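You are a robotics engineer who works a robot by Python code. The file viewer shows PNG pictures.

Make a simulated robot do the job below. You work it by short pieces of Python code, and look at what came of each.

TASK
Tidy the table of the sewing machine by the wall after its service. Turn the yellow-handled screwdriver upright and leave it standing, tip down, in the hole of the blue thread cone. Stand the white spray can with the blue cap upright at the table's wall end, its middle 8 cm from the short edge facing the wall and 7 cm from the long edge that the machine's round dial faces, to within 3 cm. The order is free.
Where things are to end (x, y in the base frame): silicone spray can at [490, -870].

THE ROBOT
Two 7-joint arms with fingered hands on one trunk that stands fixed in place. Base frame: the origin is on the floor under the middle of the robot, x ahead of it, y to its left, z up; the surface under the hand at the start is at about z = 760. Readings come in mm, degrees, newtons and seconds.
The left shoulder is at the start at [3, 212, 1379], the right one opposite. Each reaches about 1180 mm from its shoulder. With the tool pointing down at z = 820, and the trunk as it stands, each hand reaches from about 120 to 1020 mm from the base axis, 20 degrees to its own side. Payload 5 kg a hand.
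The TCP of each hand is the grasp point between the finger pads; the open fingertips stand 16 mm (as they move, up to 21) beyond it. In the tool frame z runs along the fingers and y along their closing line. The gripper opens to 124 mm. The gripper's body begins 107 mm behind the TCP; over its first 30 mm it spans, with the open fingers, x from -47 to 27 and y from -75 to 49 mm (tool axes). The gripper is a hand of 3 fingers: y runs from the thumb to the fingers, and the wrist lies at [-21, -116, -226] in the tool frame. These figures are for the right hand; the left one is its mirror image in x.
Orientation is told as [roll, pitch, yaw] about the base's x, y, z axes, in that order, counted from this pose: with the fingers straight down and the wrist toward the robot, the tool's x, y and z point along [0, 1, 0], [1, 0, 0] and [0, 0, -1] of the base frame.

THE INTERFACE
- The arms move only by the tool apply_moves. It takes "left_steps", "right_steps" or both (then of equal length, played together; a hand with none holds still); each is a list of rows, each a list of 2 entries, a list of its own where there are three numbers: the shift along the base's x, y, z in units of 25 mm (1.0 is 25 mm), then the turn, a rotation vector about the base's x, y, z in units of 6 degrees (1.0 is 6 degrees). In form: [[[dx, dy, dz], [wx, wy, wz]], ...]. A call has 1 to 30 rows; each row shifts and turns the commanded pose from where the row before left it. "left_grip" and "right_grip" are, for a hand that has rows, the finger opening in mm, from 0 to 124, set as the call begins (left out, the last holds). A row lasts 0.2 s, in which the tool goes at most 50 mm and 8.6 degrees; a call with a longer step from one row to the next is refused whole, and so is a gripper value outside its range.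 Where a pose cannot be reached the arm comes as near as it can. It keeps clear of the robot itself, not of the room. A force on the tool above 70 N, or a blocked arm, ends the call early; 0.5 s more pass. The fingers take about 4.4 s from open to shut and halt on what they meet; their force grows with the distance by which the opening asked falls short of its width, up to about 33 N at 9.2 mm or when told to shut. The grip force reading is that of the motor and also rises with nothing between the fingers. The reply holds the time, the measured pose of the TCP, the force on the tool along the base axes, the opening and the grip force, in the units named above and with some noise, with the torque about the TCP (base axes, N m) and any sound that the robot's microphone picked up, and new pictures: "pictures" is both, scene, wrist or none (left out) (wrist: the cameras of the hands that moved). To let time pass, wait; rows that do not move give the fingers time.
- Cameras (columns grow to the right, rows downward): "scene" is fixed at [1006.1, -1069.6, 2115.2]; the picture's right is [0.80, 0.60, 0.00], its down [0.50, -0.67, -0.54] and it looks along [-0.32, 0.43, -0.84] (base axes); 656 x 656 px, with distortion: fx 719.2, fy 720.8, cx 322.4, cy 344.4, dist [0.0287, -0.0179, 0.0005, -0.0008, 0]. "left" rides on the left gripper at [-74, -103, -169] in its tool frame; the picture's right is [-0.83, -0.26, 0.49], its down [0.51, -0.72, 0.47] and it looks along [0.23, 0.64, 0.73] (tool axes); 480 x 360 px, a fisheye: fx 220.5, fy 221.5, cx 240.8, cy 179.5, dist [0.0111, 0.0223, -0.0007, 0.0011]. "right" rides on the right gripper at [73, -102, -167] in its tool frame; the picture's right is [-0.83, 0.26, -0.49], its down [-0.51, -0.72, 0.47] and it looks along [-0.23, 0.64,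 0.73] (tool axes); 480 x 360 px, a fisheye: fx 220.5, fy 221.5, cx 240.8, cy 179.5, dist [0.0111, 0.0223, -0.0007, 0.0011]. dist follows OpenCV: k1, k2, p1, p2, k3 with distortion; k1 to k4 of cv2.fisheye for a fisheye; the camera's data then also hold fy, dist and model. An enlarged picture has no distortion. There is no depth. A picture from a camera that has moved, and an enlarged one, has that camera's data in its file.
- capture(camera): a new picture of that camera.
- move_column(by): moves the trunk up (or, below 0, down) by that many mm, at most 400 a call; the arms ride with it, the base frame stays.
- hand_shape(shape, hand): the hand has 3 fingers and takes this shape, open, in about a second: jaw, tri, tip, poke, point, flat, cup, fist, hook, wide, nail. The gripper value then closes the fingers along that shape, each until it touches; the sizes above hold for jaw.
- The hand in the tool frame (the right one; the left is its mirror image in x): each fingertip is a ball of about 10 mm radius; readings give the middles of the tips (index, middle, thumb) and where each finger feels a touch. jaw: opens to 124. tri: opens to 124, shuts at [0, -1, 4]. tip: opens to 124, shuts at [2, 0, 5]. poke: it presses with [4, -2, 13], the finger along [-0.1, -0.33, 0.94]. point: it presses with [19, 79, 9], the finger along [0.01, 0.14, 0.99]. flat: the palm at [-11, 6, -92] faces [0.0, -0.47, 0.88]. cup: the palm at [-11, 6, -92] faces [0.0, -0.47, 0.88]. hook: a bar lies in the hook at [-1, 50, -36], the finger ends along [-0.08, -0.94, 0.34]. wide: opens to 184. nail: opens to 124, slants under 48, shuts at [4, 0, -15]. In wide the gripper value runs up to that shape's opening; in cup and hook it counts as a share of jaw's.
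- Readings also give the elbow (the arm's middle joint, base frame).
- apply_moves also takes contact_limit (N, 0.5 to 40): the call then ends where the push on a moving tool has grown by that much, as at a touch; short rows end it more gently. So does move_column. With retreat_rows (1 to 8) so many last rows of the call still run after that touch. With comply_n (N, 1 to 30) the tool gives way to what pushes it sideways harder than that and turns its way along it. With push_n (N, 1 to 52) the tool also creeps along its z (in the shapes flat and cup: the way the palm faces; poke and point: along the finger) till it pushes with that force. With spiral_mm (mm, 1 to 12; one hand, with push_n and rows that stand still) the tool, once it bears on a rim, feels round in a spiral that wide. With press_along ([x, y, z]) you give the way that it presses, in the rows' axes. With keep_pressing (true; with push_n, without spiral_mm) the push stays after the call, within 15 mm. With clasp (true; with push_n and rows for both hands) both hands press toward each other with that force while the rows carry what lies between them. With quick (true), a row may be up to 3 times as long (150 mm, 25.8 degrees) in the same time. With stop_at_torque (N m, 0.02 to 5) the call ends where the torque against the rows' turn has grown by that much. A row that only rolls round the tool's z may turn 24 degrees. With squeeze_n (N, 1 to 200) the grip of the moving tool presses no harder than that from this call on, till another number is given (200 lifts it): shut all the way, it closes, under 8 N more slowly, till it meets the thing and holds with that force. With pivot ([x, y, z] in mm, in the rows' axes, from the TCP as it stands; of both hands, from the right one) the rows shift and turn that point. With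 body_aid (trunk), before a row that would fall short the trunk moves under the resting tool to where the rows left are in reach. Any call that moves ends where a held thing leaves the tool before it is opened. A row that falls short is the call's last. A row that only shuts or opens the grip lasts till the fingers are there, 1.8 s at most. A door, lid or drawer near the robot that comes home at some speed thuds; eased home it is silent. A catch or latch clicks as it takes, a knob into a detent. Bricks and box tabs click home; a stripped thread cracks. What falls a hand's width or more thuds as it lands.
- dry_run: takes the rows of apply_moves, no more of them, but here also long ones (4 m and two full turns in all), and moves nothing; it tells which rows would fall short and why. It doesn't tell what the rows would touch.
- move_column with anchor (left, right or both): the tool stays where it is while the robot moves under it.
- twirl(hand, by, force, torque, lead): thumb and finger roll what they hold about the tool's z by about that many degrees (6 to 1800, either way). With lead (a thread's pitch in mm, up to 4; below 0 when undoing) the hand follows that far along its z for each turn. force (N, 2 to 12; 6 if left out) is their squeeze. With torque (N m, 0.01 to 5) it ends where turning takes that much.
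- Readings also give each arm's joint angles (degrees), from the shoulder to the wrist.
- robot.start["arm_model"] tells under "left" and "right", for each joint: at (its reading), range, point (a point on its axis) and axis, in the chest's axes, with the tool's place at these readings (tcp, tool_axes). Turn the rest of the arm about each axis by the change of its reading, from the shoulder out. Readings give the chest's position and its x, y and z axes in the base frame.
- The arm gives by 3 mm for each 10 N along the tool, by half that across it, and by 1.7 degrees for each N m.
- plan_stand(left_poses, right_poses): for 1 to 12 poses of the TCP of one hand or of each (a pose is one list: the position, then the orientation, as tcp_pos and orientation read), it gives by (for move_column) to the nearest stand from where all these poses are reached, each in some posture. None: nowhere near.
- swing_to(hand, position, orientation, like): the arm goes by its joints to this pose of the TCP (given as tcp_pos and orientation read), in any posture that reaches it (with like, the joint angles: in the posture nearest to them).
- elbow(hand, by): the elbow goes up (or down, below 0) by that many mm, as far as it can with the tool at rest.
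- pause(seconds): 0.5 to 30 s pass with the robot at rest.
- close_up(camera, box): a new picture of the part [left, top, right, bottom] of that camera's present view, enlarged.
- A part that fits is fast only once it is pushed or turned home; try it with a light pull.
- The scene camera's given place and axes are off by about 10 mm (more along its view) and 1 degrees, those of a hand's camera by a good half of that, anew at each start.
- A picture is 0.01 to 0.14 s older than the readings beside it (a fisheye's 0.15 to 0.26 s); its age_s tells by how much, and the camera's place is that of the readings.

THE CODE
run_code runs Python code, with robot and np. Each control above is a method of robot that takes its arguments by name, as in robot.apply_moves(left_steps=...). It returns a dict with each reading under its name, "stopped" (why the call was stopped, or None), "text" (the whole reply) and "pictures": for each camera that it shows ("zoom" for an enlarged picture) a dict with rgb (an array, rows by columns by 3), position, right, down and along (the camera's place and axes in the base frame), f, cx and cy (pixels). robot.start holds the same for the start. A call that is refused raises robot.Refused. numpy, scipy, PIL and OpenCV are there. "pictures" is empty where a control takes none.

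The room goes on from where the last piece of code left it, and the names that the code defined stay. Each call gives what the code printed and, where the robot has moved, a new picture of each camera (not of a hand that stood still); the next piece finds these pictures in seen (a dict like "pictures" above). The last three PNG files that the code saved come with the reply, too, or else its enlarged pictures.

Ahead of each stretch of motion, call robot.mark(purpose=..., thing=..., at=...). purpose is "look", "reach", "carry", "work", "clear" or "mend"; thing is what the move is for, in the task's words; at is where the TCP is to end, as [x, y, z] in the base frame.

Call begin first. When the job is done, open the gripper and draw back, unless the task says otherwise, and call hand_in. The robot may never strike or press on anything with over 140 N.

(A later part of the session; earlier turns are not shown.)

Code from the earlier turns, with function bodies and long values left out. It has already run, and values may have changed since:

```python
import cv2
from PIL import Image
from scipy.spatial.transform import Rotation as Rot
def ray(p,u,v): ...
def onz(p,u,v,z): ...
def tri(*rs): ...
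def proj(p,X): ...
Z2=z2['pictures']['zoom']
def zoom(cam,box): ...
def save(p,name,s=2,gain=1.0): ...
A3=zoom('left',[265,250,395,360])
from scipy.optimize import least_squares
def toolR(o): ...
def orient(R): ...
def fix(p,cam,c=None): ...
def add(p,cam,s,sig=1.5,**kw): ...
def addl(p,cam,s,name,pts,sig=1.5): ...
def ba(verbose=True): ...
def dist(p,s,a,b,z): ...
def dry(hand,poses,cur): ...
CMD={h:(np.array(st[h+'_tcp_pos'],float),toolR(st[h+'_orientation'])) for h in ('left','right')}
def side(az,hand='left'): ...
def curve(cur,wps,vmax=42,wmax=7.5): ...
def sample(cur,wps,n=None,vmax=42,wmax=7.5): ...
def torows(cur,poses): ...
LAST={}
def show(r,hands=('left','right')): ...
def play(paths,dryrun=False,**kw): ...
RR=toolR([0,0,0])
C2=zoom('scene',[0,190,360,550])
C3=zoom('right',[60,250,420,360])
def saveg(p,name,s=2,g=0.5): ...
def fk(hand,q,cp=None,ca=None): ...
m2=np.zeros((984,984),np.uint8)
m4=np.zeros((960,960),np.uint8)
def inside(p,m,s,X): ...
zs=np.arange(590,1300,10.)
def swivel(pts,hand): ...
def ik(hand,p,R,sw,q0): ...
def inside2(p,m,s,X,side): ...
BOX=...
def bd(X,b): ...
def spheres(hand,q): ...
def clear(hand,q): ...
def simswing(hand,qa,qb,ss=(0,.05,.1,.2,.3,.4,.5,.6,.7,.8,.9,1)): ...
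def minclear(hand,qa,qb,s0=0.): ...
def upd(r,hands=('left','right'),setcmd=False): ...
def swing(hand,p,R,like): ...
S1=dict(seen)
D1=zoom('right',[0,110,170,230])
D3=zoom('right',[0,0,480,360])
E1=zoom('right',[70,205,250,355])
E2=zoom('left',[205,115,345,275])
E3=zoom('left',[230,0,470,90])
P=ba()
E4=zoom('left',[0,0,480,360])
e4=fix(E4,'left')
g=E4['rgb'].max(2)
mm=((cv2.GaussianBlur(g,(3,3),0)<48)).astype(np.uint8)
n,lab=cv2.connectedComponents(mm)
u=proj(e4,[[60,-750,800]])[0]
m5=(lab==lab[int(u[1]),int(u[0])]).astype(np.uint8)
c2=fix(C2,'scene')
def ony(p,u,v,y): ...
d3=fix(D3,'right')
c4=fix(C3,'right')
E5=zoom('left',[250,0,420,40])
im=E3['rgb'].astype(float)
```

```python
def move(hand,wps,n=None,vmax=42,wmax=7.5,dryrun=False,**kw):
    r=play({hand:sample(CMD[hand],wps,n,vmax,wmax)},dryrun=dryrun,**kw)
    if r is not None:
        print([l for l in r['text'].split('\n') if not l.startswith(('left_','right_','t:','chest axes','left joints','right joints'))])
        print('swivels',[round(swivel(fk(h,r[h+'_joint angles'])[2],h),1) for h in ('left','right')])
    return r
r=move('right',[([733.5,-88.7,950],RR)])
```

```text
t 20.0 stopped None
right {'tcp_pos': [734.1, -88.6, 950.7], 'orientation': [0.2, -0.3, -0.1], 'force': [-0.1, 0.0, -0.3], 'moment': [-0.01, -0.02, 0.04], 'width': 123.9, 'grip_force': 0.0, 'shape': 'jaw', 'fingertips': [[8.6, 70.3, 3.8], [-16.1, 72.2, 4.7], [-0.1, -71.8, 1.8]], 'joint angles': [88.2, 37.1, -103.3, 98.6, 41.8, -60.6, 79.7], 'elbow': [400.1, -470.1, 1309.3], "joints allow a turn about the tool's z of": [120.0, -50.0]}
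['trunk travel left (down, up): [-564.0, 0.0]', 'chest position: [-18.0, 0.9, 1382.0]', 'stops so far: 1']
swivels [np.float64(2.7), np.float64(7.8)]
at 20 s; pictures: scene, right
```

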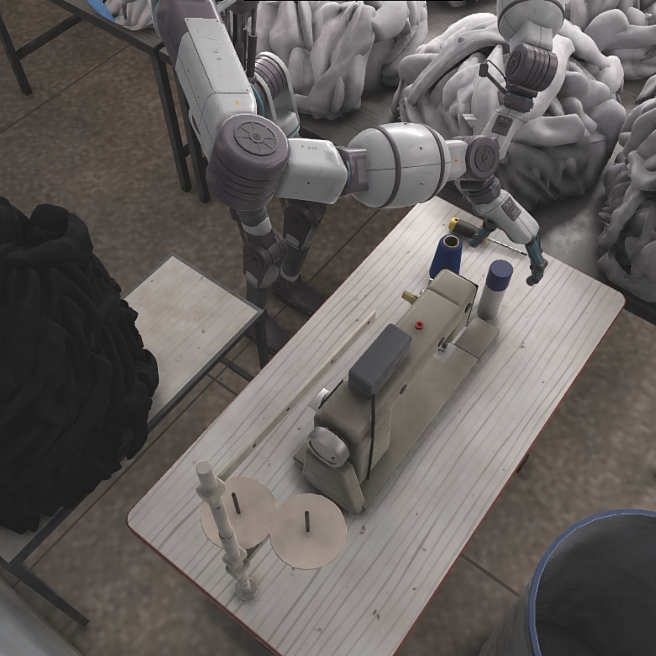

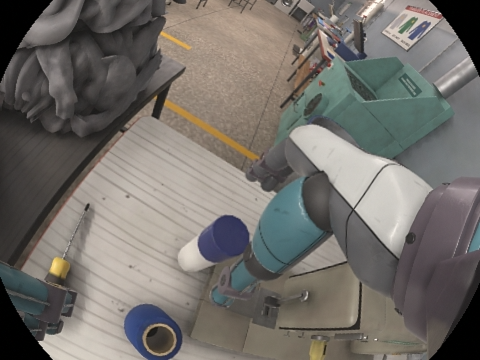

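```python
print(proj(fix(seen['right'],'right'),[P['can']]))
r=move('right',[([733.5,-88.7,855],RR)],vmax=25,right_grip=78)
if r['stopped'] is None:
    r=robot.apply_moves(right_steps=[[[0,0,0],[0,0,0]]],right_grip=30,squeeze_n=20);upd(r)
```

```text
[[232.  234.2]]
t 21.7 stopped None
right {'tcp_pos': [734.0, -89.1, 856.8], 'orientation': [0.2, -0.3, -0.1], 'force': [1.0, -0.3, 0.1], 'moment': [0.0, 0.01, 0.01], 'width': 77.2, 'grip_force': 0.1, 'shape': 'jaw', 'fingertips': [[7.2, 47.8, 4.8], [-14.4, 47.7, 5.3], [0.2, -47.3, 3.9]], 'joint angles': [81.0, 34.3, -104.8, 92.0, 34.8, -55.5, 82.6], 'elbow': [398.6, -455.1, 1259.9], "joints allow a turn about the tool's z of": [130.0, -40.0]}
['trunk travel left (down, up): [-564.0, 0.0]', 'chest position: [-17.4, 0.3, 1383.3]', 'stops so far: 1']
swivels [np.float64(2.7), np.float64(8.3)]
t: 24.1
left_tcp_pos: [571.0, 105.0, 927.9]
left_orientation: [0.2, 0.2, -80.2]
left_force: [-0.1, -1.4, -0.1]
left_mean force: [0.01, 0.12, -0.01]
left_moment: [-0.01, 0.01, -0.01]
left_width: 123.9
left_grip_force: 0.1
left_shape: jaw
left_fingertips: [[-8.7, 71.0, 4.2], [15.7, 71.7, 4.8], [0.1, -72.4, 2.0]]
left_joint angles: [77.6, 51.1, -93.7, 105.9, 92.9, -42.9, -33.5]
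left_elbow: [315.8, 560.4, 1270.1]
right_tcp_pos: [734.1, -89.1, 856.9]
right_orientation: [0.3, -0.3, -0.1]
right_force: [-0.4, 0.3, 0.7]
right_mean force: [0.11, 0.18, 0.12]
right_moment: [0.01, -0.01, 0.01]
right_width: 39.8
right_grip_force: 18.3
right_shape: jaw
right_fingertips: [[8.6, 28.1, 4.1], [-16.2, 27.7, 4.1], [-0.7, -31.6, 3.3]]
right_touch: [[6.4, 21.1, 5.6], [-12.0, 20.7, 3.9], [0.2, -24.0, 2.9]]
right_joint angles: [81.0, 34.3, -104.7, 92.0, 34.8, -55.5, 82.6]
right_elbow: [398.6, -455.1, 1259.9]
right joints allow a turn about the tool's z of: [130.0, -40.0]
trunk travel left (down, up): [-564.0, 0.0]
chest position: [-17.1, 0.2, 1383.3]
chest axes: [[0.9935, 0.0, -0.1141], [0.0, 1.0, 0.0], [0.1141, 0.0, 0.9935]]
stops so far: 1
left swivel 2.7
right swivel 8.2
at 24 s; pictures: scene, right
```

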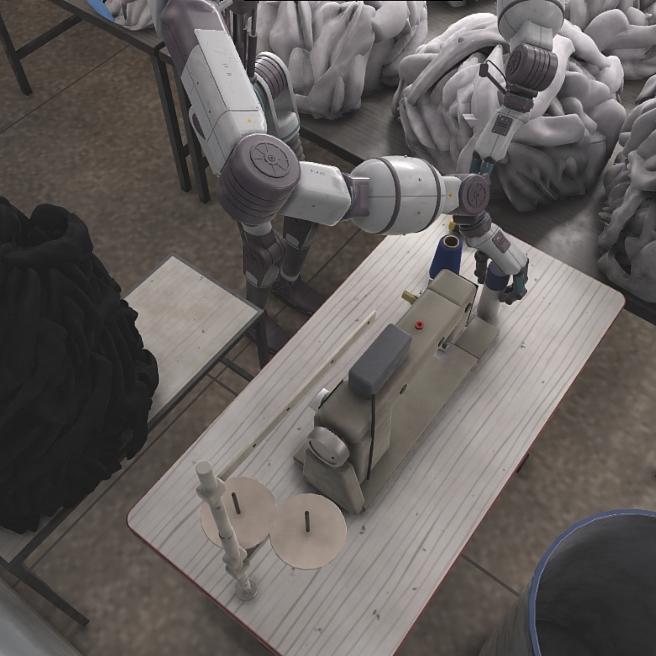

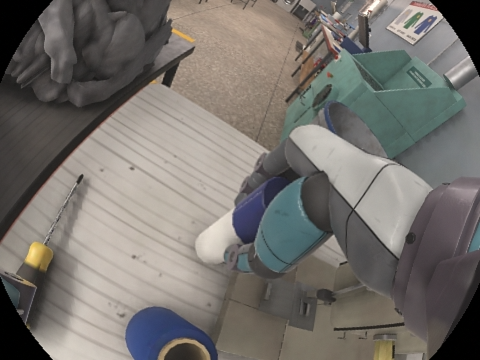

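```python
G0=zoom('right',[170,150,330,290])
def jac(hand,q):
    p,R,_=fk(hand,q);J=np.zeros((6,7))
    for i in range(7):
        d=np.zeros(7);d[i]=0.05;a,B,_=fk(hand,q+d);J[:,i]=np.r_[a-p,5*Rot.from_matrix(B@R.T).as_rotvec(degrees=True)]/0.05
    return J,p,R
def follow(hand,q,poses):
    q=np.array(q,float);out=[]
    for p,R in poses:
        for it in range(4):
            J,a,B=jac(hand,q);e=np.r_[np.array(p)-a,5*Rot.from_matrix(R@B.T).as_rotvec(degrees=True)]
            q=q+np.linalg.pinv(J)@e*(0.5 if it==0 else 1)
        out.append(q.copy())
    return out
print(follow('right',[95.2,39.1,-100.4,102.7,49.8,-65.8,75.8],[([734,-89,z],RR) for z in np.linspace(1030,857,8)])[-1],LAST['right_joint angles'])
def piled(X):
    rho=np.hypot(X[:,0]-70,X[:,1]+810);d=np.c_[rho-140,X[:,2]-1130]
    return np.linalg.norm(np.maximum(d,0),axis=1)+np.minimum(d.max(1),0)-100
BOX['cone']=([565,-100,760],[635,-33,888])
def clear(hand,q,can=False):
    X,r=spheres(hand,q);r=r.copy();r[3]=80
    if can:
        p,R,_=fk(hand,q);X=np.r_[X,[p+R@[0,0,z] for z in (0,40,80)]];r=np.r_[r,45,25,28]
    o={k:int((bd(X,b)-r).min()) for k,b in BOX.items() if k!='pile'};o['pile']=int((piled(X)-r).min());return o
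def simrows(hand,q,poses,can=False,every=1):
    qs=follow(hand,q,poses)
    for i,(q,(p,R)) in enumerate(zip(qs,poses)):
        if i%every==0 or i==len(qs)-1:
            pts=fk(hand,q)[2];print(i,p.round(),q.round(),'E',pts[3].round(),'sw',round(swivel(pts,hand)),clear(hand,q,can))
    return qs
q0=np.array(LAST['right_joint angles'])
for yaw in (-70,-100,-125):
    for sw in (20,35,50):
        q,c,pp=ik('right',[490,-870,857],toolR([0,0,yaw]),sw,[80,75,-110,77,40,-50,110]);print(yaw,sw,q,round(c,1),pp[3],clear('right',q,True))
wp=[([730,-89,1030],RR),([620,-150,1110],toolR([0,0,-15])),([530,-330,1100],toolR([0,0,-45])),([495,-650,1000],toolR([0,0,-90])),([490,-870,900],toolR([0,0,-100]))]
pc=sample(CMD['right'],wp);qs=simrows('right',q0,pc,True,2)
```

```text
[  81.3   34.2 -105.3   92.    35.1  -55.4   82.6] [81.0, 34.3, -104.7, 92.0, 34.8, -55.5, 82.6]
-70 20 [ 27.9  82.4 -50.9  77.5  45.  -50.   88.6] 0.0 [  56.9 -682.  1304.7] {'mach': 57, 'ctl': 205, 'bar': 235, 'pole': 141, 'disc': 44, 'cone': 642, 'pile': -102}
-70 35 [  98.7   82.  -133.2   77.5   50.2  -42.8   97.7] 0.0 [  96.  -681.6 1359.9] {'mach': 57, 'ctl': 205, 'bar': 235, 'pole': 141, 'disc': 44, 'cone': 642, 'pile': -67}
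-70 50 [ 109.1   79.9 -147.    77.3   51.6  -40.7  100.3] 14.2 [ 110. -679. 1374.] {'mach': 57, 'ctl': 205, 'bar': 235, 'pole': 140, 'disc': 43, 'cone': 642, 'pile': -57}
-100 20 [ 57.2  77.8 -80.   72.1  51.  -68.6 111.2] 0.0 [ 111.6 -671.6 1299.9] {'mach': 35, 'ctl': 204, 'bar': 195, 'pole': 118, 'disc': -11, 'cone': 631, 'pile': -56}
-100 35 [  93.7   75.7 -127.9   72.1   60.5  -61.1  116.9] 0.0 [ 147.5 -668.  1351.6] {'mach': 35, 'ctl': 204, 'bar': 195, 'pole': 118, 'disc': -11, 'cone': 633, 'pile': -26}
-100 50 [ 105.8   71.8 -147.    72.    66.2  -56.2  119.7] 4.6 [ 173.1 -660.  1378.3] {'mach': 35, 'ctl': 204, 'bar': 195, 'pole': 117, 'disc': -11, 'cone': 632, 'pile': -6}
-125 20 [ 66.8  71.7 -89.   62.2  61.1 -80.6 125.6] 0.0 [ 162.9 -654.5 1290.2] {'mach': 52, 'ctl': 181, 'bar': 156, 'pole': 66, 'disc': -22, 'cone': 620, 'pile': -23}
-125 35 [  88.5   69.7 -122.6   62.2   73.   -73.2  128.8] 0.0 [ 192.8 -649.5 1334.7] {'mach': 52, 'ctl': 181, 'bar': 156, 'pole': 66, 'disc': -22, 'cone': 622, 'pile': 11}
-125 50 [ 101.5   64.6 -147.    62.2   84.6  -65.7  130.4] 0.1 [ 227.2 -635.3 1370.2] {'mach': 52, 'ctl': 181, 'bar': 156, 'pole': 66, 'disc': -23, 'cone': 621, 'pile': 37}
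0 [733. -89. 869.] [  82.   35. -105.   93.   36.  -56.   82.] E [ 400. -455. 1267.] sw 8 {'mach': 55, 'ctl': 145, 'bar': 216, 'pole': 428, 'disc': 336, 'cone': 32, 'pile': 191}
2 [733. -89. 938.] [  87.   37. -103.   98.   41.  -60.   80.] E [ 400. -470. 1304.] sw 8 {'mach': 77, 'ctl': 167, 'bar': 209, 'pole': 416, 'disc': 349, 'cone': 64, 'pile': 196}
4 [ 731.  -89. 1020.] [  93.   39. -101.  102.   47.  -65.   77.] E [ 397. -483. 1346.] sw 7 {'mach': 81, 'ctl': 208, 'bar': 208, 'pole': 409, 'disc': 371, 'cone': 80, 'pile': 208}
6 [ 686. -109. 1082.] [ 97.  43. -99. 111.  49. -75.  84.] E [ 379. -509. 1376.] sw 6 {'mach': 78, 'ctl': 253, 'bar': 227, 'pole': 402, 'disc': 387, 'cone': 97, 'pile': 200}
8 [ 621. -149. 1110.] [ 99.  49. -99. 122.  50. -84.  93.] E [ 343. -550. 1389.] sw 5 {'mach': 40, 'ctl': 246, 'bar': 248, 'pole': 398, 'disc': 396, 'cone': 122, 'pile': 170}
10 [ 573. -216. 1108.] [ 99.  56. -99. 129.  50. -91. 102.] E [ 298. -590. 1386.] sw 5 {'mach': 4, 'ctl': 176, 'bar': 261, 'pole': 405, 'disc': 406, 'cone': 153, 'pile': 130}
12 [ 540. -292. 1103.] [  98.   65. -100.  132.   50.  -95.  108.] E [ 240. -628. 1382.] sw 5 {'mach': 33, 'ctl': 117, 'bar': 224, 'pole': 431, 'disc': 392, 'cone': 207, 'pile': 94}
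14 [ 522. -372. 1094.] [  98.   72. -100.  132.   50.  -97.  111.] E [ 183. -656. 1378.] sw 5 {'mach': 49, 'ctl': 91, 'bar': 176, 'pole': 451, 'disc': 307, 'cone': 274, 'pile': 73}
16 [ 511. -451. 1074.] [  96.   78. -101.  128.   49.  -96.  114.] E [ 134. -673. 1374.] sw 6 {'mach': 61, 'ctl': 104, 'bar': 158, 'pole': 376, 'disc': 223, 'cone': 342, 'pile': 63}
18 [ 503. -529. 1047.] [  95.   82. -103.  123.   48.  -94.  116.] E [ 101. -681. 1370.] sw 8 {'mach': 59, 'ctl': 121, 'bar': 168, 'pole': 309, 'disc': 147, 'cone': 412, 'pile': 59}
20 [ 497. -606. 1017.] [  93.   84. -104.  115.   49.  -92.  119.] E [  83. -684. 1367.] sw 10 {'mach': 58, 'ctl': 127, 'bar': 121, 'pole': 252, 'disc': 86, 'cone': 470, 'pile': 55}
22 [ 494. -683.  987.] [  91.   85. -105.  106.   50.  -87.  120.] E [  77. -685. 1365.] sw 13 {'mach': 61, 'ctl': 100, 'bar': 115, 'pole': 205, 'disc': 64, 'cone': 527, 'pile': 27}
24 [ 492. -759.  955.] [  89.   85. -107.   95.   51.  -80.  117.] E [  78. -685. 1361.] sw 17 {'mach': 67, 'ctl': 114, 'bar': 130, 'pole': 174, 'disc': 53, 'cone': 572, 'pile': 0}
26 [ 490. -833.  919.] [  86.   82. -108.   83.   54.  -72.  114.] E [  96. -681. 1353.] sw 22 {'mach': 58, 'ctl': 169, 'bar': 153, 'pole': 149, 'disc': 40, 'cone': 623, 'pile': -22}
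28 [ 490. -870.  900.] [  85.   80. -109.   76.   56.  -68.  112.] E [ 112. -677. 1346.] sw 25 {'mach': 57, 'ctl': 204, 'bar': 166, 'pole': 118, 'disc': 21, 'cone': 650, 'pile': -29}
at 24 s; pictures: 048_zoom.png
```

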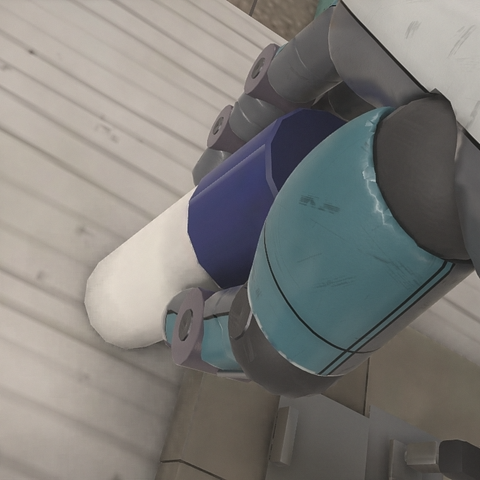

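```python
z2=fix(Z2,'scene');d3=fix(D3,'right');s1r=fix(S1['right'],'right')
print('spindle base',tri(ray(z2,357,261),ray(d3,616/2,616/2)),'top',tri(ray(z2,343,207),ray(d3,640/2,616/2)))
BOX.pop('disc',None)
def cyl(X,c,r,z0,z1):
    d=np.c_[np.hypot(X[:,0]-c[0],X[:,1]-c[1])-r,np.maximum(z0-X[:,2],X[:,2]-z1)];return np.linalg.norm(np.maximum(d,0),axis=1)+np.minimum(d.max(1),0)
def clear(hand,q,can=False):
    X,r=spheres(hand,q);r=r.copy();r[3]=80
    if can:
        p,R,_=fk(hand,q);X=np.r_[X,[p+R@[0,0,z] for z in (0,40,80)]];r=np.r_[r,45,25,28]
    o={k:int((bd(X,b)-r).min()) for k,b in BOX.items() if k!='pile'};o['disc']=int((cyl(X,(655,-843),70,950,985)-r).min());o['pile']=int((piled(X)-r).min());return o
qL=[25,28,40,77,0,-75,40]
for yaw in (-50,-70,-90):
    for sw in (-80,-100,-120):
        q,c,pp=ik('right',[490,-870,857],toolR([0,0,yaw]),sw,qL);print(yaw,sw,q,round(c,1),pp[3],clear('right',q,True))
RT=toolR([0,0,-80]);qf=ik('right',[490,-870,857],RT,-105,qL)[0]
back=sample((np.array([490,-870,857.]),RT),[([490,-850,900],RT),([500,-600,920],toolR([0,0,-60])),([515,-300,950],toolR([0,0,-25])),([540,-160,1000],toolR([0,0,-10])),([730,-89,1040],RR)])
qs=simrows('right',qf,back,True,2)
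```

```text
spindle base (array([ 653.8, -841.5,  959.3]), [0.08753429568264529, 0.08753429568292848]) top (array([ 647.5, -833.9, 1020. ]), [2.653629677567235, 2.653629677567138])
-50 -80 [ 19.8  28.7  46.   76.8   9.  -69.6   0.9] 0.0 [ 120.1 -463.6  990.1] {'mach': 99, 'ctl': 232, 'bar': 264, 'pole': 124, 'cone': 503, 'disc': 57, 'pile': -61}
-50 -100 [ 30.1  21.3  57.7  76.8  -1.7 -70.5 -12.7] 0.0 [ 193.9 -413.5  990.1] {'mach': 99, 'ctl': 232, 'bar': 264, 'pole': 124, 'cone': 416, 'disc': 57, 'pile': -25}
-50 -120 [ 41.4  16.   70.2  76.8 -12.3 -68.9 -26.3] 0.0 [ 270.  -376.2 1018.2] {'mach': 99, 'ctl': 232, 'bar': 264, 'pole': 124, 'cone': 344, 'disc': 57, 'pile': 2}
-70 -80 [ 21.2  27.6  42.5  77.5  -5.4 -73.   24.3] 0.0 [ 132.5 -454.4  988.2] {'mach': 57, 'ctl': 205, 'bar': 235, 'pole': 141, 'cone': 488, 'disc': 64, 'pile': -32}
-70 -100 [ 31.   19.6  54.6  77.5 -16.5 -70.5  10.9] 0.0 [ 203.9 -399.6  988.2] {'mach': 57, 'ctl': 205, 'bar': 235, 'pole': 141, 'cone': 399, 'disc': 64, 'pile': 6}
-70 -120 [ 41.9  13.8  67.5  77.5 -26.9 -65.7  -2.1] 0.0 [ 278.3 -357.6 1016.5] {'mach': 57, 'ctl': 203, 'bar': 235, 'pole': 141, 'cone': 326, 'disc': 64, 'pile': 35}
-90 -80 [ 24.1  27.8  38.5  74.7 -17.1 -79.9  45.8] 0.0 [ 154.1 -454.5  996. ] {'mach': 32, 'ctl': 198, 'bar': 211, 'pole': 139, 'cone': 473, 'disc': 40, 'pile': -3}
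-90 -100 [ 33.1  19.5  51.2  74.7 -30.1 -74.9  34. ] 0.0 [ 220.  -397.9  996. ] {'mach': 32, 'ctl': 198, 'bar': 211, 'pole': 139, 'cone': 388, 'disc': 40, 'pile': 39}
-90 -120 [ 43.3  13.3  64.6  74.7 -42.2 -67.4  23.3] 0.0 [ 289.4 -353.4 1023.5] {'mach': 32, 'ctl': 171, 'bar': 211, 'pole': 139, 'cone': 318, 'disc': 40, 'pile': 67}
0 [ 490. -866.  870.] [ 35.  17.  56.  78. -27. -72.  19.] E [ 232. -383.  996.] sw -105 {'mach': 44, 'ctl': 195, 'bar': 212, 'pole': 145, 'cone': 370, 'disc': 67, 'pile': 32}
2 [ 491. -818.  907.] [ 34.  14.  54.  88. -25. -78.  15.] E [ 230. -352.  983.] sw -105 {'mach': 67, 'ctl': 161, 'bar': 189, 'pole': 146, 'cone': 349, 'disc': 55, 'pile': 49}
4 [ 494. -738.  913.] [ 30.   7.  52.  99. -23. -82.  10.] E [ 213. -298.  958.] sw -105 {'mach': 61, 'ctl': 126, 'bar': 192, 'pole': 160, 'cone': 329, 'disc': 52, 'pile': 82}
6 [ 497. -658.  916.] [ 27.   1.  48. 108. -23. -85.   8.] E [ 194. -243.  942.] sw -106 {'mach': 48, 'ctl': 129, 'bar': 197, 'pole': 204, 'cone': 321, 'disc': 90, 'pile': 125}
8 [ 501. -577.  922.] [ 24.  -5.  43. 115. -22. -87.   5.] E [ 173. -194.  933.] sw -107 {'mach': 39, 'ctl': 125, 'bar': 219, 'pole': 266, 'cone': 305, 'disc': 152, 'pile': 170}
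10 [ 504. -497.  928.] [ 21. -10.  38. 121. -20. -88.   0.] E [ 147. -151.  927.] sw -108 {'mach': 29, 'ctl': 105, 'bar': 231, 'pole': 339, 'cone': 283, 'disc': 225, 'pile': 212}
12 [ 508. -417.  935.] [ 17. -14.  32. 126. -19. -89.  -4.] E [ 122. -112.  927.] sw -110 {'mach': 19, 'ctl': 94, 'bar': 240, 'pole': 418, 'cone': 271, 'disc': 305, 'pile': 258}
14 [ 512. -337.  944.] [ 15. -18.  24. 129. -19. -90.  -7.] E [100. -77. 931.] sw -112 {'mach': 9, 'ctl': 103, 'bar': 269, 'pole': 500, 'cone': 203, 'disc': 388, 'pile': 304}
16 [ 519. -258.  961.] [ 13. -21.  16. 131. -21. -92. -10.] E [ 89. -46. 939.] sw -115 {'mach': 0, 'ctl': 156, 'bar': 311, 'pole': 582, 'cone': 134, 'disc': 471, 'pile': 353}
18 [ 532. -184.  989.] [ 14. -24.   9. 131. -24. -94. -12.] E [ 95. -20. 951.] sw -117 {'mach': -4, 'ctl': 223, 'bar': 355, 'pole': 654, 'cone': 64, 'disc': 551, 'pile': 383}
20 [ 577. -126. 1016.] [ 20. -25.   4. 126. -25. -96. -13.] E [135.  -9. 967.] sw -117 {'mach': 47, 'ctl': 266, 'bar': 388, 'pole': 706, 'cone': 26, 'disc': 607, 'pile': 388}
22 [ 651.  -98. 1031.] [ 28. -25.   5. 115. -24. -95. -13.] E [195. -14. 989.] sw -116 {'mach': 73, 'ctl': 287, 'bar': 398, 'pole': 730, 'cone': 36, 'disc': 631, 'pile': 387}
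24 [ 717.  -89. 1039.] [ 35. -23.   7. 105. -22. -93. -12.] E [ 247.  -27. 1011.] sw -114 {'mach': 83, 'ctl': 298, 'bar': 391, 'pole': 726, 'cone': 80, 'disc': 643, 'pile': 384}
25 [ 730.  -89. 1040.] [ 37. -23.   8. 103. -21. -92. -12.] E [ 257.  -31. 1016.] sw -114 {'mach': 84, 'ctl': 299, 'bar': 388, 'pole': 724, 'cone': 91, 'disc': 644, 'pile': 384}
at 24 s; pictures: none, as the robot has not moved
```

```python
BOX['table']=([420,-950,700],[976,146,760])
BOX['mach']=([645,-735,760],[765,-220,1005]);BOX['knob']=([600,-285,900],[650,-255,930]);BOX['dial']=([615,-610,910],[650,-545,970])
def swingstat(hand,qa,qb,can=True):
    cs=[];tl=[];ps=[]
    for s in np.linspace(0,1,25):
        q=qa+(qb-qa)*s;cs.append(clear(hand,q,can));p,R,_=fk(hand,q);tl.append(np.degrees(np.arccos(min(1,-R[2,2]))));ps.append(p)
    return {k:min(c[k] for c in cs) for k in cs[0]},'tilt',round(max(tl)),'mid',ps[12].round()
for pa,ya in [([730,-89,1060],0),([600,-130,1050],0),([520,-190,1040],-10),([500,-250,1020],-20)]:
    qa=follow('right',q0,sample(CMD['right'],[([732,-89,1000],RR),(pa,toolR([0,0,ya]))]))[-1]
    print(pa,qa.round())
    for pb,yb,sw in [([490,-600,940],-60,-100),([490,-720,930],-70,-105),([490,-830,910],-80,-110)]:
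        qb,c,pp=ik('right',pb,toolR([0,0,yb]),sw,qL);print('   ',pb,qb.round(),*swingstat('right',qa,qb))
```

```text
[730, -89, 1060] [  95.   39. -100.  103.   50.  -67.   75.]
    [490, -600, 940] [ 22.   1.  41. 116. -19. -91.  10.] {'mach': -26, 'ctl': -45, 'bar': 29, 'pole': 251, 'cone': 104, 'table': 71, 'knob': 162, 'dial': -16, 'disc': 138, 'pile': 139} tilt 36 mid [ 797.  -53. 1320.]
    [490, -720, 930] [ 30.   6.  50. 103. -24. -85.  10.] {'mach': -29, 'ctl': 7, 'bar': -48, 'pole': 135, 'cone': 104, 'table': 61, 'knob': 162, 'dial': 31, 'disc': 31, 'pile': 90} tilt 40 mid [ 854. -149. 1380.]
    [490, -830, 910] [ 37.  13.  57.  87. -30. -77.  15.] {'mach': 8, 'ctl': 114, 'bar': -45, 'pole': 26, 'cone': 104, 'table': 41, 'knob': 162, 'dial': 142, 'disc': -34, 'pile': 57} tilt 43 mid [ 902. -261. 1423.]
[600, -130, 1050] [  94.   51. -102.  124.   44.  -72.   84.]
    [490, -600, 940] [ 22.   1.  41. 116. -19. -91.  10.] {'mach': -13, 'ctl': -43, 'bar': 20, 'pole': 249, 'cone': 59, 'table': 71, 'knob': 103, 'dial': -23, 'disc': 138, 'pile': 139} tilt 41 mid [ 746.  -83. 1357.]
    [490, -720, 930] [ 30.   6.  50. 103. -24. -85.  10.] {'mach': -21, 'ctl': 20, 'bar': -30, 'pole': 134, 'cone': 59, 'table': 61, 'knob': 103, 'dial': 45, 'disc': 37, 'pile': 90} tilt 46 mid [ 799. -174. 1423.]
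    [490, -830, 910] [ 37.  13.  57.  87. -30. -77.  15.] {'mach': 44, 'ctl': 134, 'bar': -27, 'pole': 30, 'cone': 59, 'table': 41, 'knob': 103, 'dial': 144, 'disc': -33, 'pile': 57} tilt 50 mid [ 844. -283. 1477.]
[520, -190, 1040] [  92.   59. -104.  135.   39.  -80.   94.]
    [490, -600, 940] [ 22.   1.  41. 116. -19. -91.  10.] {'mach': -8, 'ctl': -34, 'bar': 7, 'pole': 247, 'cone': 87, 'table': 71, 'knob': 79, 'dial': -14, 'disc': 138, 'pile': 88} tilt 42 mid [ 715. -114. 1358.]
    [490, -720, 930] [ 30.   6.  50. 103. -24. -85.  10.] {'mach': -14, 'ctl': 38, 'bar': -30, 'pole': 131, 'cone': 93, 'table': 61, 'knob': 79, 'dial': 55, 'disc': 41, 'pile': 88} tilt 48 mid [ 765. -203. 1428.]
    [490, -830, 910] [ 37.  13.  57.  87. -30. -77.  15.] {'mach': 55, 'ctl': 141, 'bar': -44, 'pole': 23, 'cone': 95, 'table': 41, 'knob': 79, 'dial': 144, 'disc': -21, 'pile': 57} tilt 52 mid [ 807. -309. 1487.]
[500, -250, 1020] [  90.   66. -105.  137.   36.  -83.  100.]
    [490, -600, 940] [ 22.   1.  41. 116. -19. -91.  10.] {'mach': -5, 'ctl': -30, 'bar': 0, 'pole': 245, 'cone': 112, 'table': 71, 'knob': 52, 'dial': -12, 'disc': 138, 'pile': 57} tilt 42 mid [ 713. -144. 1341.]
    [490, -720, 930] [ 30.   6.  50. 103. -24. -85.  10.] {'mach': -10, 'ctl': 47, 'bar': -34, 'pole': 128, 'cone': 124, 'table': 61, 'knob': 46, 'dial': 60, 'disc': 42, 'pile': 57} tilt 47 mid [ 761. -233. 1414.]
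    [490, -830, 910] [ 37.  13.  57.  87. -30. -77.  15.] {'mach': 12, 'ctl': 144, 'bar': -47, 'pole': 19, 'cone': 130, 'table': 41, 'knob': 40, 'dial': 144, 'disc': -17, 'pile': 57} tilt 52 mid [ 800. -340. 1475.]
at 24 s; pictures: none, as the robot has not moved
```

```python
from scipy.spatial import cKDTree
gx,gy,gz=np.meshgrid(np.arange(-200,380,10.),np.arange(-1060,-500,10.),np.arange(590,1290,10.),indexing='ij');X=np.c_[gx.ravel(),gy.ravel(),gz.ravel()]
ok=inside2(c2,m2,1.5,X,'l')&inside2(c4,m4,2,X,'b')&inside(e4,m5,1,X);HULL=cKDTree(X[ok])
_clear=clear
def clear(hand,q,can=False):
    o=_clear(hand,q,can);X,r=spheres(hand,q);r=r.copy();r[3]=80;o['hull']=int((HULL.query(X)[0]-r).min());return o
def rowstat(hand,qs,can=True):
    cs=[clear(hand,q,can) for q in qs];return {k:min(c[k] for c in cs) for k in cs[0]}
A=(np.array([560,-160,1030.]),toolR([0,0,-10]))
p1=sample(CMD['right'],[([731,-90,980],RR),([670,-110,1035],RR),A]);qs=follow('right',q0,p1);print(rowstat('right',qs));qa=qs[-1]
q=qa
for sw in range(0,-80,-10):
    q,c,pp=ik('right',*A,sw,q);print(sw,q.round(),pp[3].round(),clear('right',q)['pile'],clear('right',q)['hull'])
for sw0 in (-60,-70):
  qe=ik('right',*A,sw0,q)[0]
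  for pm,ym in [(None,0),([500,-350,980],-30),([495,-500,950],-50),([490,-620,930],-65)]:
    qm=qe
    if pm is not None:
        qs=follow('right',qe,sample(A,[([510,-270,1010],toolR([0,0,-20])),(pm,toolR([0,0,ym]))]));qm=qs[-1];pts=fk('right',qm)[2]
        print(sw0,pm,qm.round(),pts[3].round(),round(swivel(pts,'right')),rowstat('right',qs))
    for pb,yb,sw in [([490,-780,915],-75,-110),([490,-860,905],-80,-110)]:
        qb,c,pp=ik('right',pb,toolR([0,0,yb]),sw,qL);print('     ',pb,qb.round(),*swingstat('right',qm,qb))
```

```text
{'mach': 50, 'ctl': 145, 'bar': 207, 'pole': 394, 'cone': 32, 'table': 0, 'knob': 77, 'dial': 262, 'disc': 404, 'pile': 114, 'hull': 77}
0 [ 83.  54. -93. 129.  38. -83.  90.] [ 303. -578. 1308.] 79 58
-10 [ 69.  53. -76. 129.  35. -89.  83.] [ 284. -574. 1242.] 30 47
-20 [ 56.  50. -61. 129.  31. -94.  75.] [ 264. -559. 1177.] 3 48
-30 [ 45.  45. -48. 129.  27. -98.  67.] [ 243. -531. 1116.] 8 66
-40 [  37.   39.  -38.  129.   21. -102.   58.] [ 223. -494. 1062.] 31 87
-50 [  31.   31.  -30.  129.   16. -105.   49.] [ 204. -446. 1014.] 67 119
-60 [  27.   24.  -23.  129.    9. -107.   40.] [ 187. -391.  976.] 115 158
-70 [  24.   15.  -17.  129.    3. -108.   30.] [ 172. -329.  948.] 171 208
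      [490, -780, 915] [ 35.   8.  56.  94. -28. -80.  11.] {'mach': -35, 'ctl': -48, 'bar': 8, 'pole': 111, 'cone': 58, 'table': 46, 'knob': 27, 'dial': 0, 'disc': 14, 'pile': 74, 'hull': 73} tilt 13 mid [ 668. -519. 1096.]
      [490, -860, 905] [ 38.  16.  58.  82. -30. -75.  15.] {'mach': -39, 'ctl': -49, 'bar': -1, 'pole': 62, 'cone': 58, 'table': 36, 'knob': 21, 'dial': 26, 'disc': -16, 'pile': 43, 'hull': 29} tilt 13 mid [ 678. -579. 1092.]
-60 [500, -350, 980] [   7.   33.   -2.  133.   10. -101.   46.] [  44. -474.  981.] -53 {'mach': 44, 'ctl': 105, 'bar': 248, 'pole': 489, 'cone': 67, 'table': 111, 'knob': 54, 'dial': 154, 'disc': 378, 'pile': 17, 'hull': 26}
      [490, -780, 915] [ 35.   8.  56.  94. -28. -80.  11.] {'mach': 20, 'ctl': 30, 'bar': 100, 'pole': 126, 'cone': 229, 'table': 46, 'knob': 84, 'dial': -7, 'disc': 33, 'pile': 17, 'hull': 26} tilt 14 mid [ 576. -640. 1059.]
      [490, -860, 905] [ 38.  16.  58.  82. -30. -75.  15.] {'mach': 13, 'ctl': 25, 'bar': 92, 'pole': 94, 'cone': 229, 'table': 36, 'knob': 84, 'dial': -14, 'disc': 5, 'pile': 17, 'hull': 26} tilt 14 mid [ 580. -699. 1061.]
-60 [495, -500, 950] [  2.  35.  11. 124.   8. -98.  52.] [   7. -489.  989.] -51 {'mach': 42, 'ctl': 97, 'bar': 218, 'pole': 339, 'cone': 66, 'table': 81, 'knob': 54, 'dial': 55, 'disc': 225, 'pile': 7, 'hull': 3}
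      [490, -780, 915] [ 35.   8.  56.  94. -28. -80.  11.] {'mach': 60, 'ctl': 91, 'bar': 141, 'pole': 139, 'cone': 315, 'table': 46, 'knob': 195, 'dial': 41, 'disc': 44, 'pile': 7, 'hull': 3} tilt 11 mid [ 530. -709. 1016.]
      [490, -860, 905] [ 38.  16.  58.  82. -30. -75.  15.] {'mach': 58, 'ctl': 92, 'bar': 130, 'pole': 120, 'cone': 344, 'table': 36, 'knob': 195, 'dial': 38, 'disc': 30, 'pile': 7, 'hull': 3} tilt 11 mid [ 531. -765. 1019.]
-60 [490, -620, 930] [  2.  35.  18. 113.   6. -96.  56.] [   9. -498.  996.] -51 {'mach': 42, 'ctl': 97, 'bar': 197, 'pole': 238, 'cone': 66, 'table': 61, 'knob': 54, 'dial': 59, 'disc': 123, 'pile': -2, 'hull': -3}
      [490, -780, 915] [ 35.   8.  56.  94. -28. -80.  11.] {'mach': 86, 'ctl': 126, 'bar': 154, 'pole': 145, 'cone': 315, 'table': 46, 'knob': 261, 'dial': 74, 'disc': 48, 'pile': -2, 'hull': -3} tilt 8 mid [ 508. -753.  984.]
      [490, -860, 905] [ 38.  16.  58.  82. -30. -75.  15.] {'mach': 86, 'ctl': 122, 'bar': 147, 'pole': 135, 'cone': 347, 'table': 36, 'knob': 261, 'dial': 76, 'disc': 38, 'pile': -2, 'hull': -3} tilt 9 mid [ 505. -808.  988.]
      [490, -780, 915] [ 35.   8.  56.  94. -28. -80.  11.] {'mach': -47, 'ctl': -28, 'bar': 45, 'pole': 121, 'cone': 58, 'table': 46, 'knob': 11, 'dial': -28, 'disc': 12, 'pile': 74, 'hull': 73} tilt 9 mid [ 647. -518. 1059.]
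      [490, -860, 905] [ 38.  16.  58.  82. -30. -75.  15.] {'mach': -55, 'ctl': -41, 'bar': 38, 'pole': 73, 'cone': 58, 'table': 36, 'knob': 6, 'dial': -16, 'disc': -10, 'pile': 43, 'hull': 29} tilt 9 mid [ 658. -575. 1053.]
-70 [500, -350, 980] [   7.   23.    3.  133.    4. -102.   35.] [  45. -399.  941.] -65 {'mach': 44, 'ctl': 105, 'bar': 248, 'pole': 489, 'cone': 67, 'table': 111, 'knob': 54, 'dial': 154, 'disc': 378, 'pile': 91, 'hull': 97}
      [490, -780, 915] [ 35.   8.  56.  94. -28. -80.  11.] {'mach': 39, 'ctl': 46, 'bar': 129, 'pole': 137, 'cone': 229, 'table': 46, 'knob': 84, 'dial': 15, 'disc': 33, 'pile': 74, 'hull': 73} tilt 10 mid [ 558. -629. 1023.]
      [490, -860, 905] [ 38.  16.  58.  82. -30. -75.  15.] {'mach': 31, 'ctl': 40, 'bar': 114, 'pole': 107, 'cone': 229, 'table': 36, 'knob': 84, 'dial': 8, 'disc': 19, 'pile': 43, 'hull': 29} tilt 10 mid [ 564. -685. 1022.]
-70 [495, -500, 950] [  5.  24.  16. 124.   1. -99.  40.] [  24. -416.  948.] -64 {'mach': 42, 'ctl': 97, 'bar': 218, 'pole': 339, 'cone': 66, 'table': 81, 'knob': 54, 'dial': 55, 'disc': 225, 'pile': 76, 'hull': 76}
      [490, -780, 915] [ 35.   8.  56.  94. -28. -80.  11.] {'mach': 67, 'ctl': 98, 'bar': 154, 'pole': 148, 'cone': 315, 'table': 46, 'knob': 195, 'dial': 48, 'disc': 43, 'pile': 69, 'hull': 73} tilt 7 mid [ 519. -694.  988.]
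      [490, -860, 905] [ 38.  16.  58.  82. -30. -75.  15.] {'mach': 65, 'ctl': 98, 'bar': 144, 'pole': 130, 'cone': 344, 'table': 36, 'knob': 195, 'dial': 45, 'disc': 37, 'pile': 39, 'hull': 27} tilt 8 mid [ 520. -748.  988.]
-70 [490, -620, 930] [  7.  26.  24. 113.  -2. -96.  45.] [  36. -434.  957.] -64 {'mach': 42, 'ctl': 97, 'bar': 197, 'pole': 238, 'cone': 66, 'table': 61, 'knob': 54, 'dial': 59, 'disc': 123, 'pile': 44, 'hull': 60}
      [490, -780, 915] [ 35.   8.  56.  94. -28. -80.  11.] {'mach': 94, 'ctl': 125, 'bar': 165, 'pole': 151, 'cone': 315, 'table': 46, 'knob': 261, 'dial': 78, 'disc': 49, 'pile': 44, 'hull': 60} tilt 5 mid [ 500. -739.  963.]
      [490, -860, 905] [ 38.  16.  58.  82. -30. -75.  15.] {'mach': 94, 'ctl': 120, 'bar': 160, 'pole': 144, 'cone': 347, 'table': 36, 'knob': 261, 'dial': 78, 'disc': 44, 'pile': 30, 'hull': 22} tilt 6 mid [ 499. -792.  963.]
at 24 s; pictures: none, as the robot has not moved
```

```python
robot.mark(purpose='carry',thing='white spray can',at=[490,-870,857])
wp=[([732,-90,975],RR),([690,-105,1030],RR),([620,-135,1040],toolR([0,0,-5]))]
print(rowstat('right',follow('right',q0,sample(CMD['right'],wp))));move('right',wp,dryrun=True)
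r=move('right',wp)
q=np.array(r['right_joint angles'])
for sw in range(0,-90,-12):
    q,c,pp=ik('right',*CMD['right'],sw,q);cc=clear('right',q);print(sw,q.round(),pp[3].round(),cc['pile'],cc['hull'])
```

```text
{'mach': 50, 'ctl': 145, 'bar': 207, 'pole': 394, 'cone': 31, 'table': 0, 'knob': 95, 'dial': 261, 'disc': 404, 'pile': 147, 'hull': 111}
every row is in reach
right fingertips at the last pose, as now bent (base frame): [[649.0, -129.0, 1038.0], [646.0, -153.0, 1038.0], [588.0, -132.0, 1039.0]]
t 26.0 stopped stopped in row 6 (right hand): the held thing left the tool; the commanded pose is now the measured one
right {'tcp_pos': [699.9, -102.3, 1026.1], 'orientation': [0.3, -0.3, -0.1], 'force': [0.5, 0.6, -0.3], 'moment': [-0.03, -0.01, 0.01], 'width': 29.8, 'grip_force': 0.2, 'shape': 'jaw', 'fingertips': [[8.1, 24.9, 4.8], [-16.6, 23.6, 4.7], [0.3, -26.2, 3.4]], 'joint angles': [93.3, 42.1, -101.6, 108.0, 45.8, -66.1, 79.2], 'elbow': [381.0, -507.4, 1349.4], "joints allow a turn about the tool's z of": [110.0, -220.0]}
['trunk travel left (down, up): [-564.0, -1.0]', 'chest position: [-16.1, 0.7, 1381.8]', 'stops so far: 1', 'stopped in row 6 (right hand): the held thing left the tool; the commanded pose is now the measured one']
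swivels [np.float64(2.7), np.float64(6.9)]
0 [ 86.  43. -92. 108.  44. -70.  75.] [ 372. -510. 1309.] 157 146
-12 [ 73.  42. -76. 108.  39. -77.  67.] [ 356. -505. 1238.] 118 142
-24 [ 62.  39. -61. 108.  34. -83.  59.] [ 338. -485. 1170.] 104 145
-36 [ 53.  33. -48. 108.  28. -88.  50.] [ 319. -450. 1108.] 117 161
-48 [ 45.  26. -37. 108.  22. -92.  41.] [ 300. -404. 1055.] 146 191
-60 [ 40.  18. -28. 108.  14. -95.  31.] [ 282. -346. 1013.] 189 233
-72 [ 36.  10. -19. 108.   7. -97.  22.] [ 266. -281.  984.] 243 285
-84 [ 34.   1. -11. 108.  -1. -98.  11.] [ 252. -211.  969.] 306 345
at 26 s; pictures: scene, right
```

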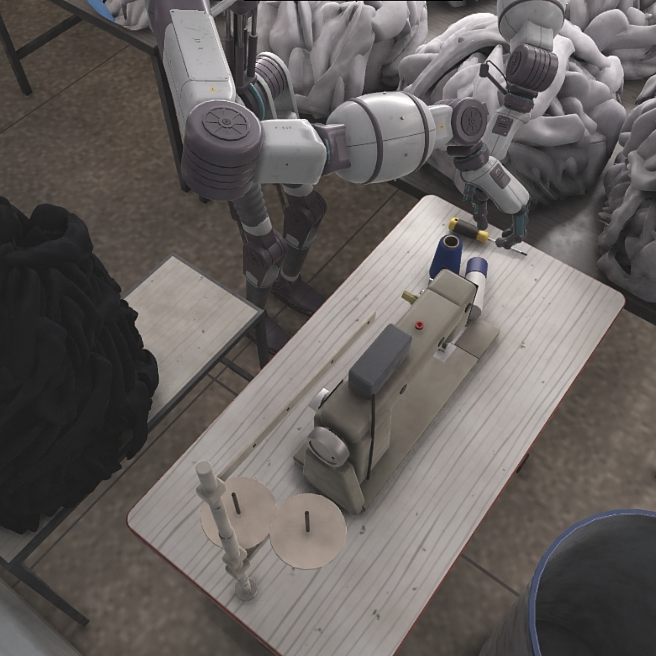

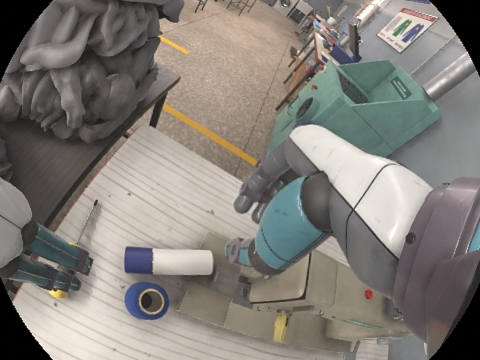

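```python
print(LAST['text'])
S3=dict(seen)
H1=zoom('right',[100,215,260,335]);H2=zoom('scene',[415,215,525,325]);H3=zoom('left',[150,80,350,280])
save(H1,'h1.png',2);save(H2,'h2.png',1.5);save(H3,'h3.png',2,1.3)
print(proj(fix(H1,'right'),[P['cone']])*2,proj(fix(H2,'scene'),[P['cone']])*1.5)
```

```text
t: 26.0
left_tcp_pos: [571.5, 104.7, 926.9]
left_orientation: [0.1, 0.1, -80.3]
left_force: [1.2, 0.2, -0.2]
left_moment: [-0.02, 0.06, 0.01]
left_width: 123.9
left_grip_force: 0.0
left_shape: jaw
left_fingertips: [[-8.7, 71.0, 4.2], [15.7, 71.7, 4.8], [0.1, -72.4, 2.0]]
left_joint angles: [77.7, 51.1, -93.7, 105.9, 92.9, -42.9, -33.5]
left_elbow: [315.8, 560.4, 1270.1]
right_tcp_pos: [699.9, -102.3, 1026.1]
right_orientation: [0.3, -0.3, -0.1]
right_force: [0.5, 0.6, -0.3]
right_moment: [-0.03, -0.01, 0.01]
right_width: 29.8
right_grip_force: 0.2
right_shape: jaw
right_fingertips: [[8.1, 24.9, 4.8], [-16.6, 23.6, 4.7], [0.3, -26.2, 3.4]]
right_joint angles: [93.3, 42.1, -101.6, 108.0, 45.8, -66.1, 79.2]
right_elbow: [381.0, -507.4, 1349.4]
right joints allow a turn about the tool's z of: [110.0, -220.0]
trunk travel left (down, up): [-564.0, -1.0]
chest position: [-16.1, 0.7, 1381.8]
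chest axes: [[0.9933, -0.0001, -0.1154], [0.0001, 1.0, -0.0004], [0.1154, 0.0004, 0.9933]]
stops so far: 1
stopped in row 6 (right hand): the held thing left the tool; the commanded pose is now the measured one
[[398.3 569.1]] [[323.3 235.2]]
at 26 s; pictures: h1.png, h2.png, h3.png
```

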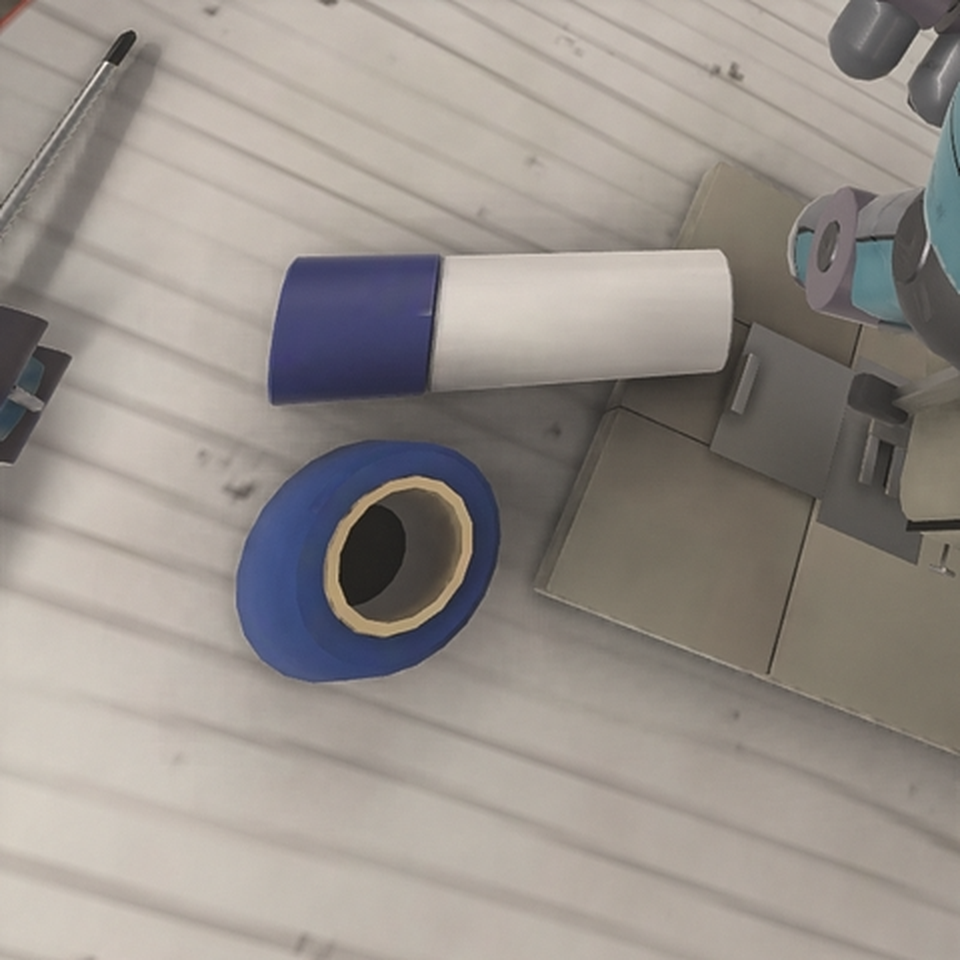

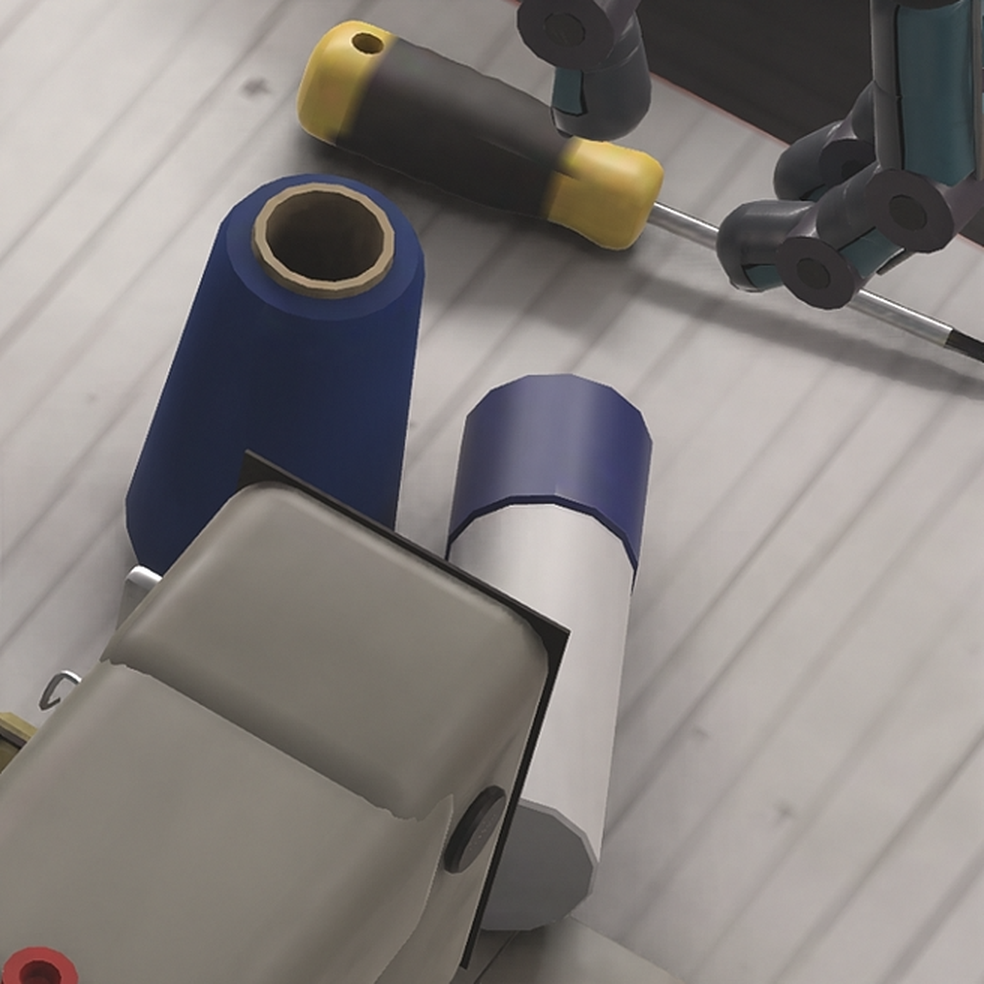

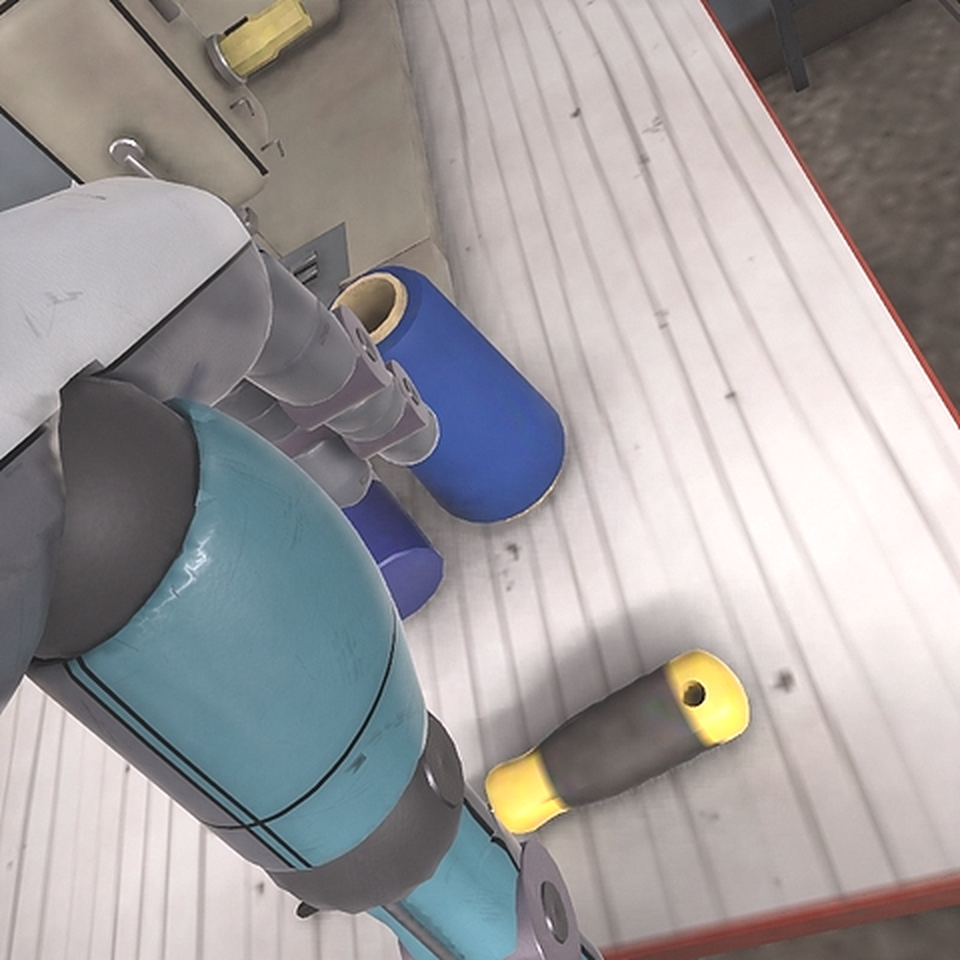

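```python
h1=fix(H1,'right');h2=fix(H2,'scene')
sil=[(h1,2,uv) for uv in [(460,255),(580,252),(710,249),(450,390),(580,381),(710,373)]]+[(h2,1.5,uv) for uv in [(632,600),(616,730),(601,850)]]
silc=[(h1,2,uv) for uv in [(305,257),(435,255),(280,405),(420,394)]]+[(h2,1.5,uv) for uv in [(466,420),(450,535),(652,445),(640,560)]]
def canfit(sil,silc,x0):
    def f(x):
        c=np.array([x[0],-80,x[1]]);a=np.array([-np.sin(x[2])*np.cos(x[3]),np.cos(x[2])*np.cos(x[3]),np.sin(x[3])]);out=[]
        for S,rr in ((sil,x[4]),(silc,x[5])):
            for p,s,uv in S:
                o,d=ray(p,uv[0]/s,uv[1]/s);n=np.cross(d,a);out.append(abs((c-o)@n)/np.linalg.norm(n)-rr)
        return out
    s=least_squares(f,x0);x=s.x;print(np.round(s.fun,1))
    return np.array([x[0],-80,x[1]]),np.array([-np.sin(x[2])*np.cos(x[3]),np.cos(x[2])*np.cos(x[3]),np.sin(x[3])]),x
cc,ca,x=canfit(sil,silc,[688,790,0.43,-0.05,23.5,24.4]);print(cc,np.degrees(x[2:4]),x[4:])
def along(p,s,uv,rr):
    o,d=ray(p,uv[0]/s,uv[1]/s);X=o+np.linspace(200,1900,17000)[:,None]*d;t=(X-cc)@ca;rho=np.linalg.norm(X-cc-t[:,None]*ca,axis=1)
    i=np.argmax(rho<rr) if (rho<rr).any() else np.argmin(rho);return round(t[i],1)
print('top',along(h1,2,(274,330),24.4),along(h2,1.5,(565,374),24.4),'cap',along(h1,2,(435,325),24.4),along(h2,1.5,(550,495),24.4),'base',along(h1,2,(733,310),23.5),along(h2,1.5,(540,803),23.5))
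print('bed',tri(ray(h1,545/2,590/2),ray(fix(A3,'left'),790/2,578/2),ray(fix(D1,'right'),668/2,628/2)),tri(ray(h1,620/2,407/2),ray(fix(A3,'left'),648/2,359/2),ray(fix(D1,'right'),731/2,560/2)))
H4=zoom('left',[10,0,190,170]);H5=zoom('scene',[440,130,560,260])
save(H4,'h4.png',2,1.4);save(H5,'h5.png',1.5,1.4)
```

```text
[ 0.2  0.1 -0.1 -0.3 -0.3  0.1  0.4  0.1 -0.3 -0.  -0.6 -0.3 -0.7  0.8  0.6 -0.1  0.2]
[683.5 -80.  821.7] [ 23.9 -10.6] [22.4 23.5]
top 81.5 57.3 cap 34.1 8.9 base -67.2 -103.0
bed (array([ 610.2, -132.9,  774.7]), [1.5317641314567139, 1.2194102854592954, 0.425919282298625]) (array([ 674.9, -132.9,  777.6]), [1.5503131460644806, 1.4762708137025644, 0.4775380675372089])
at 26 s; pictures: h4.png, h5.png
```

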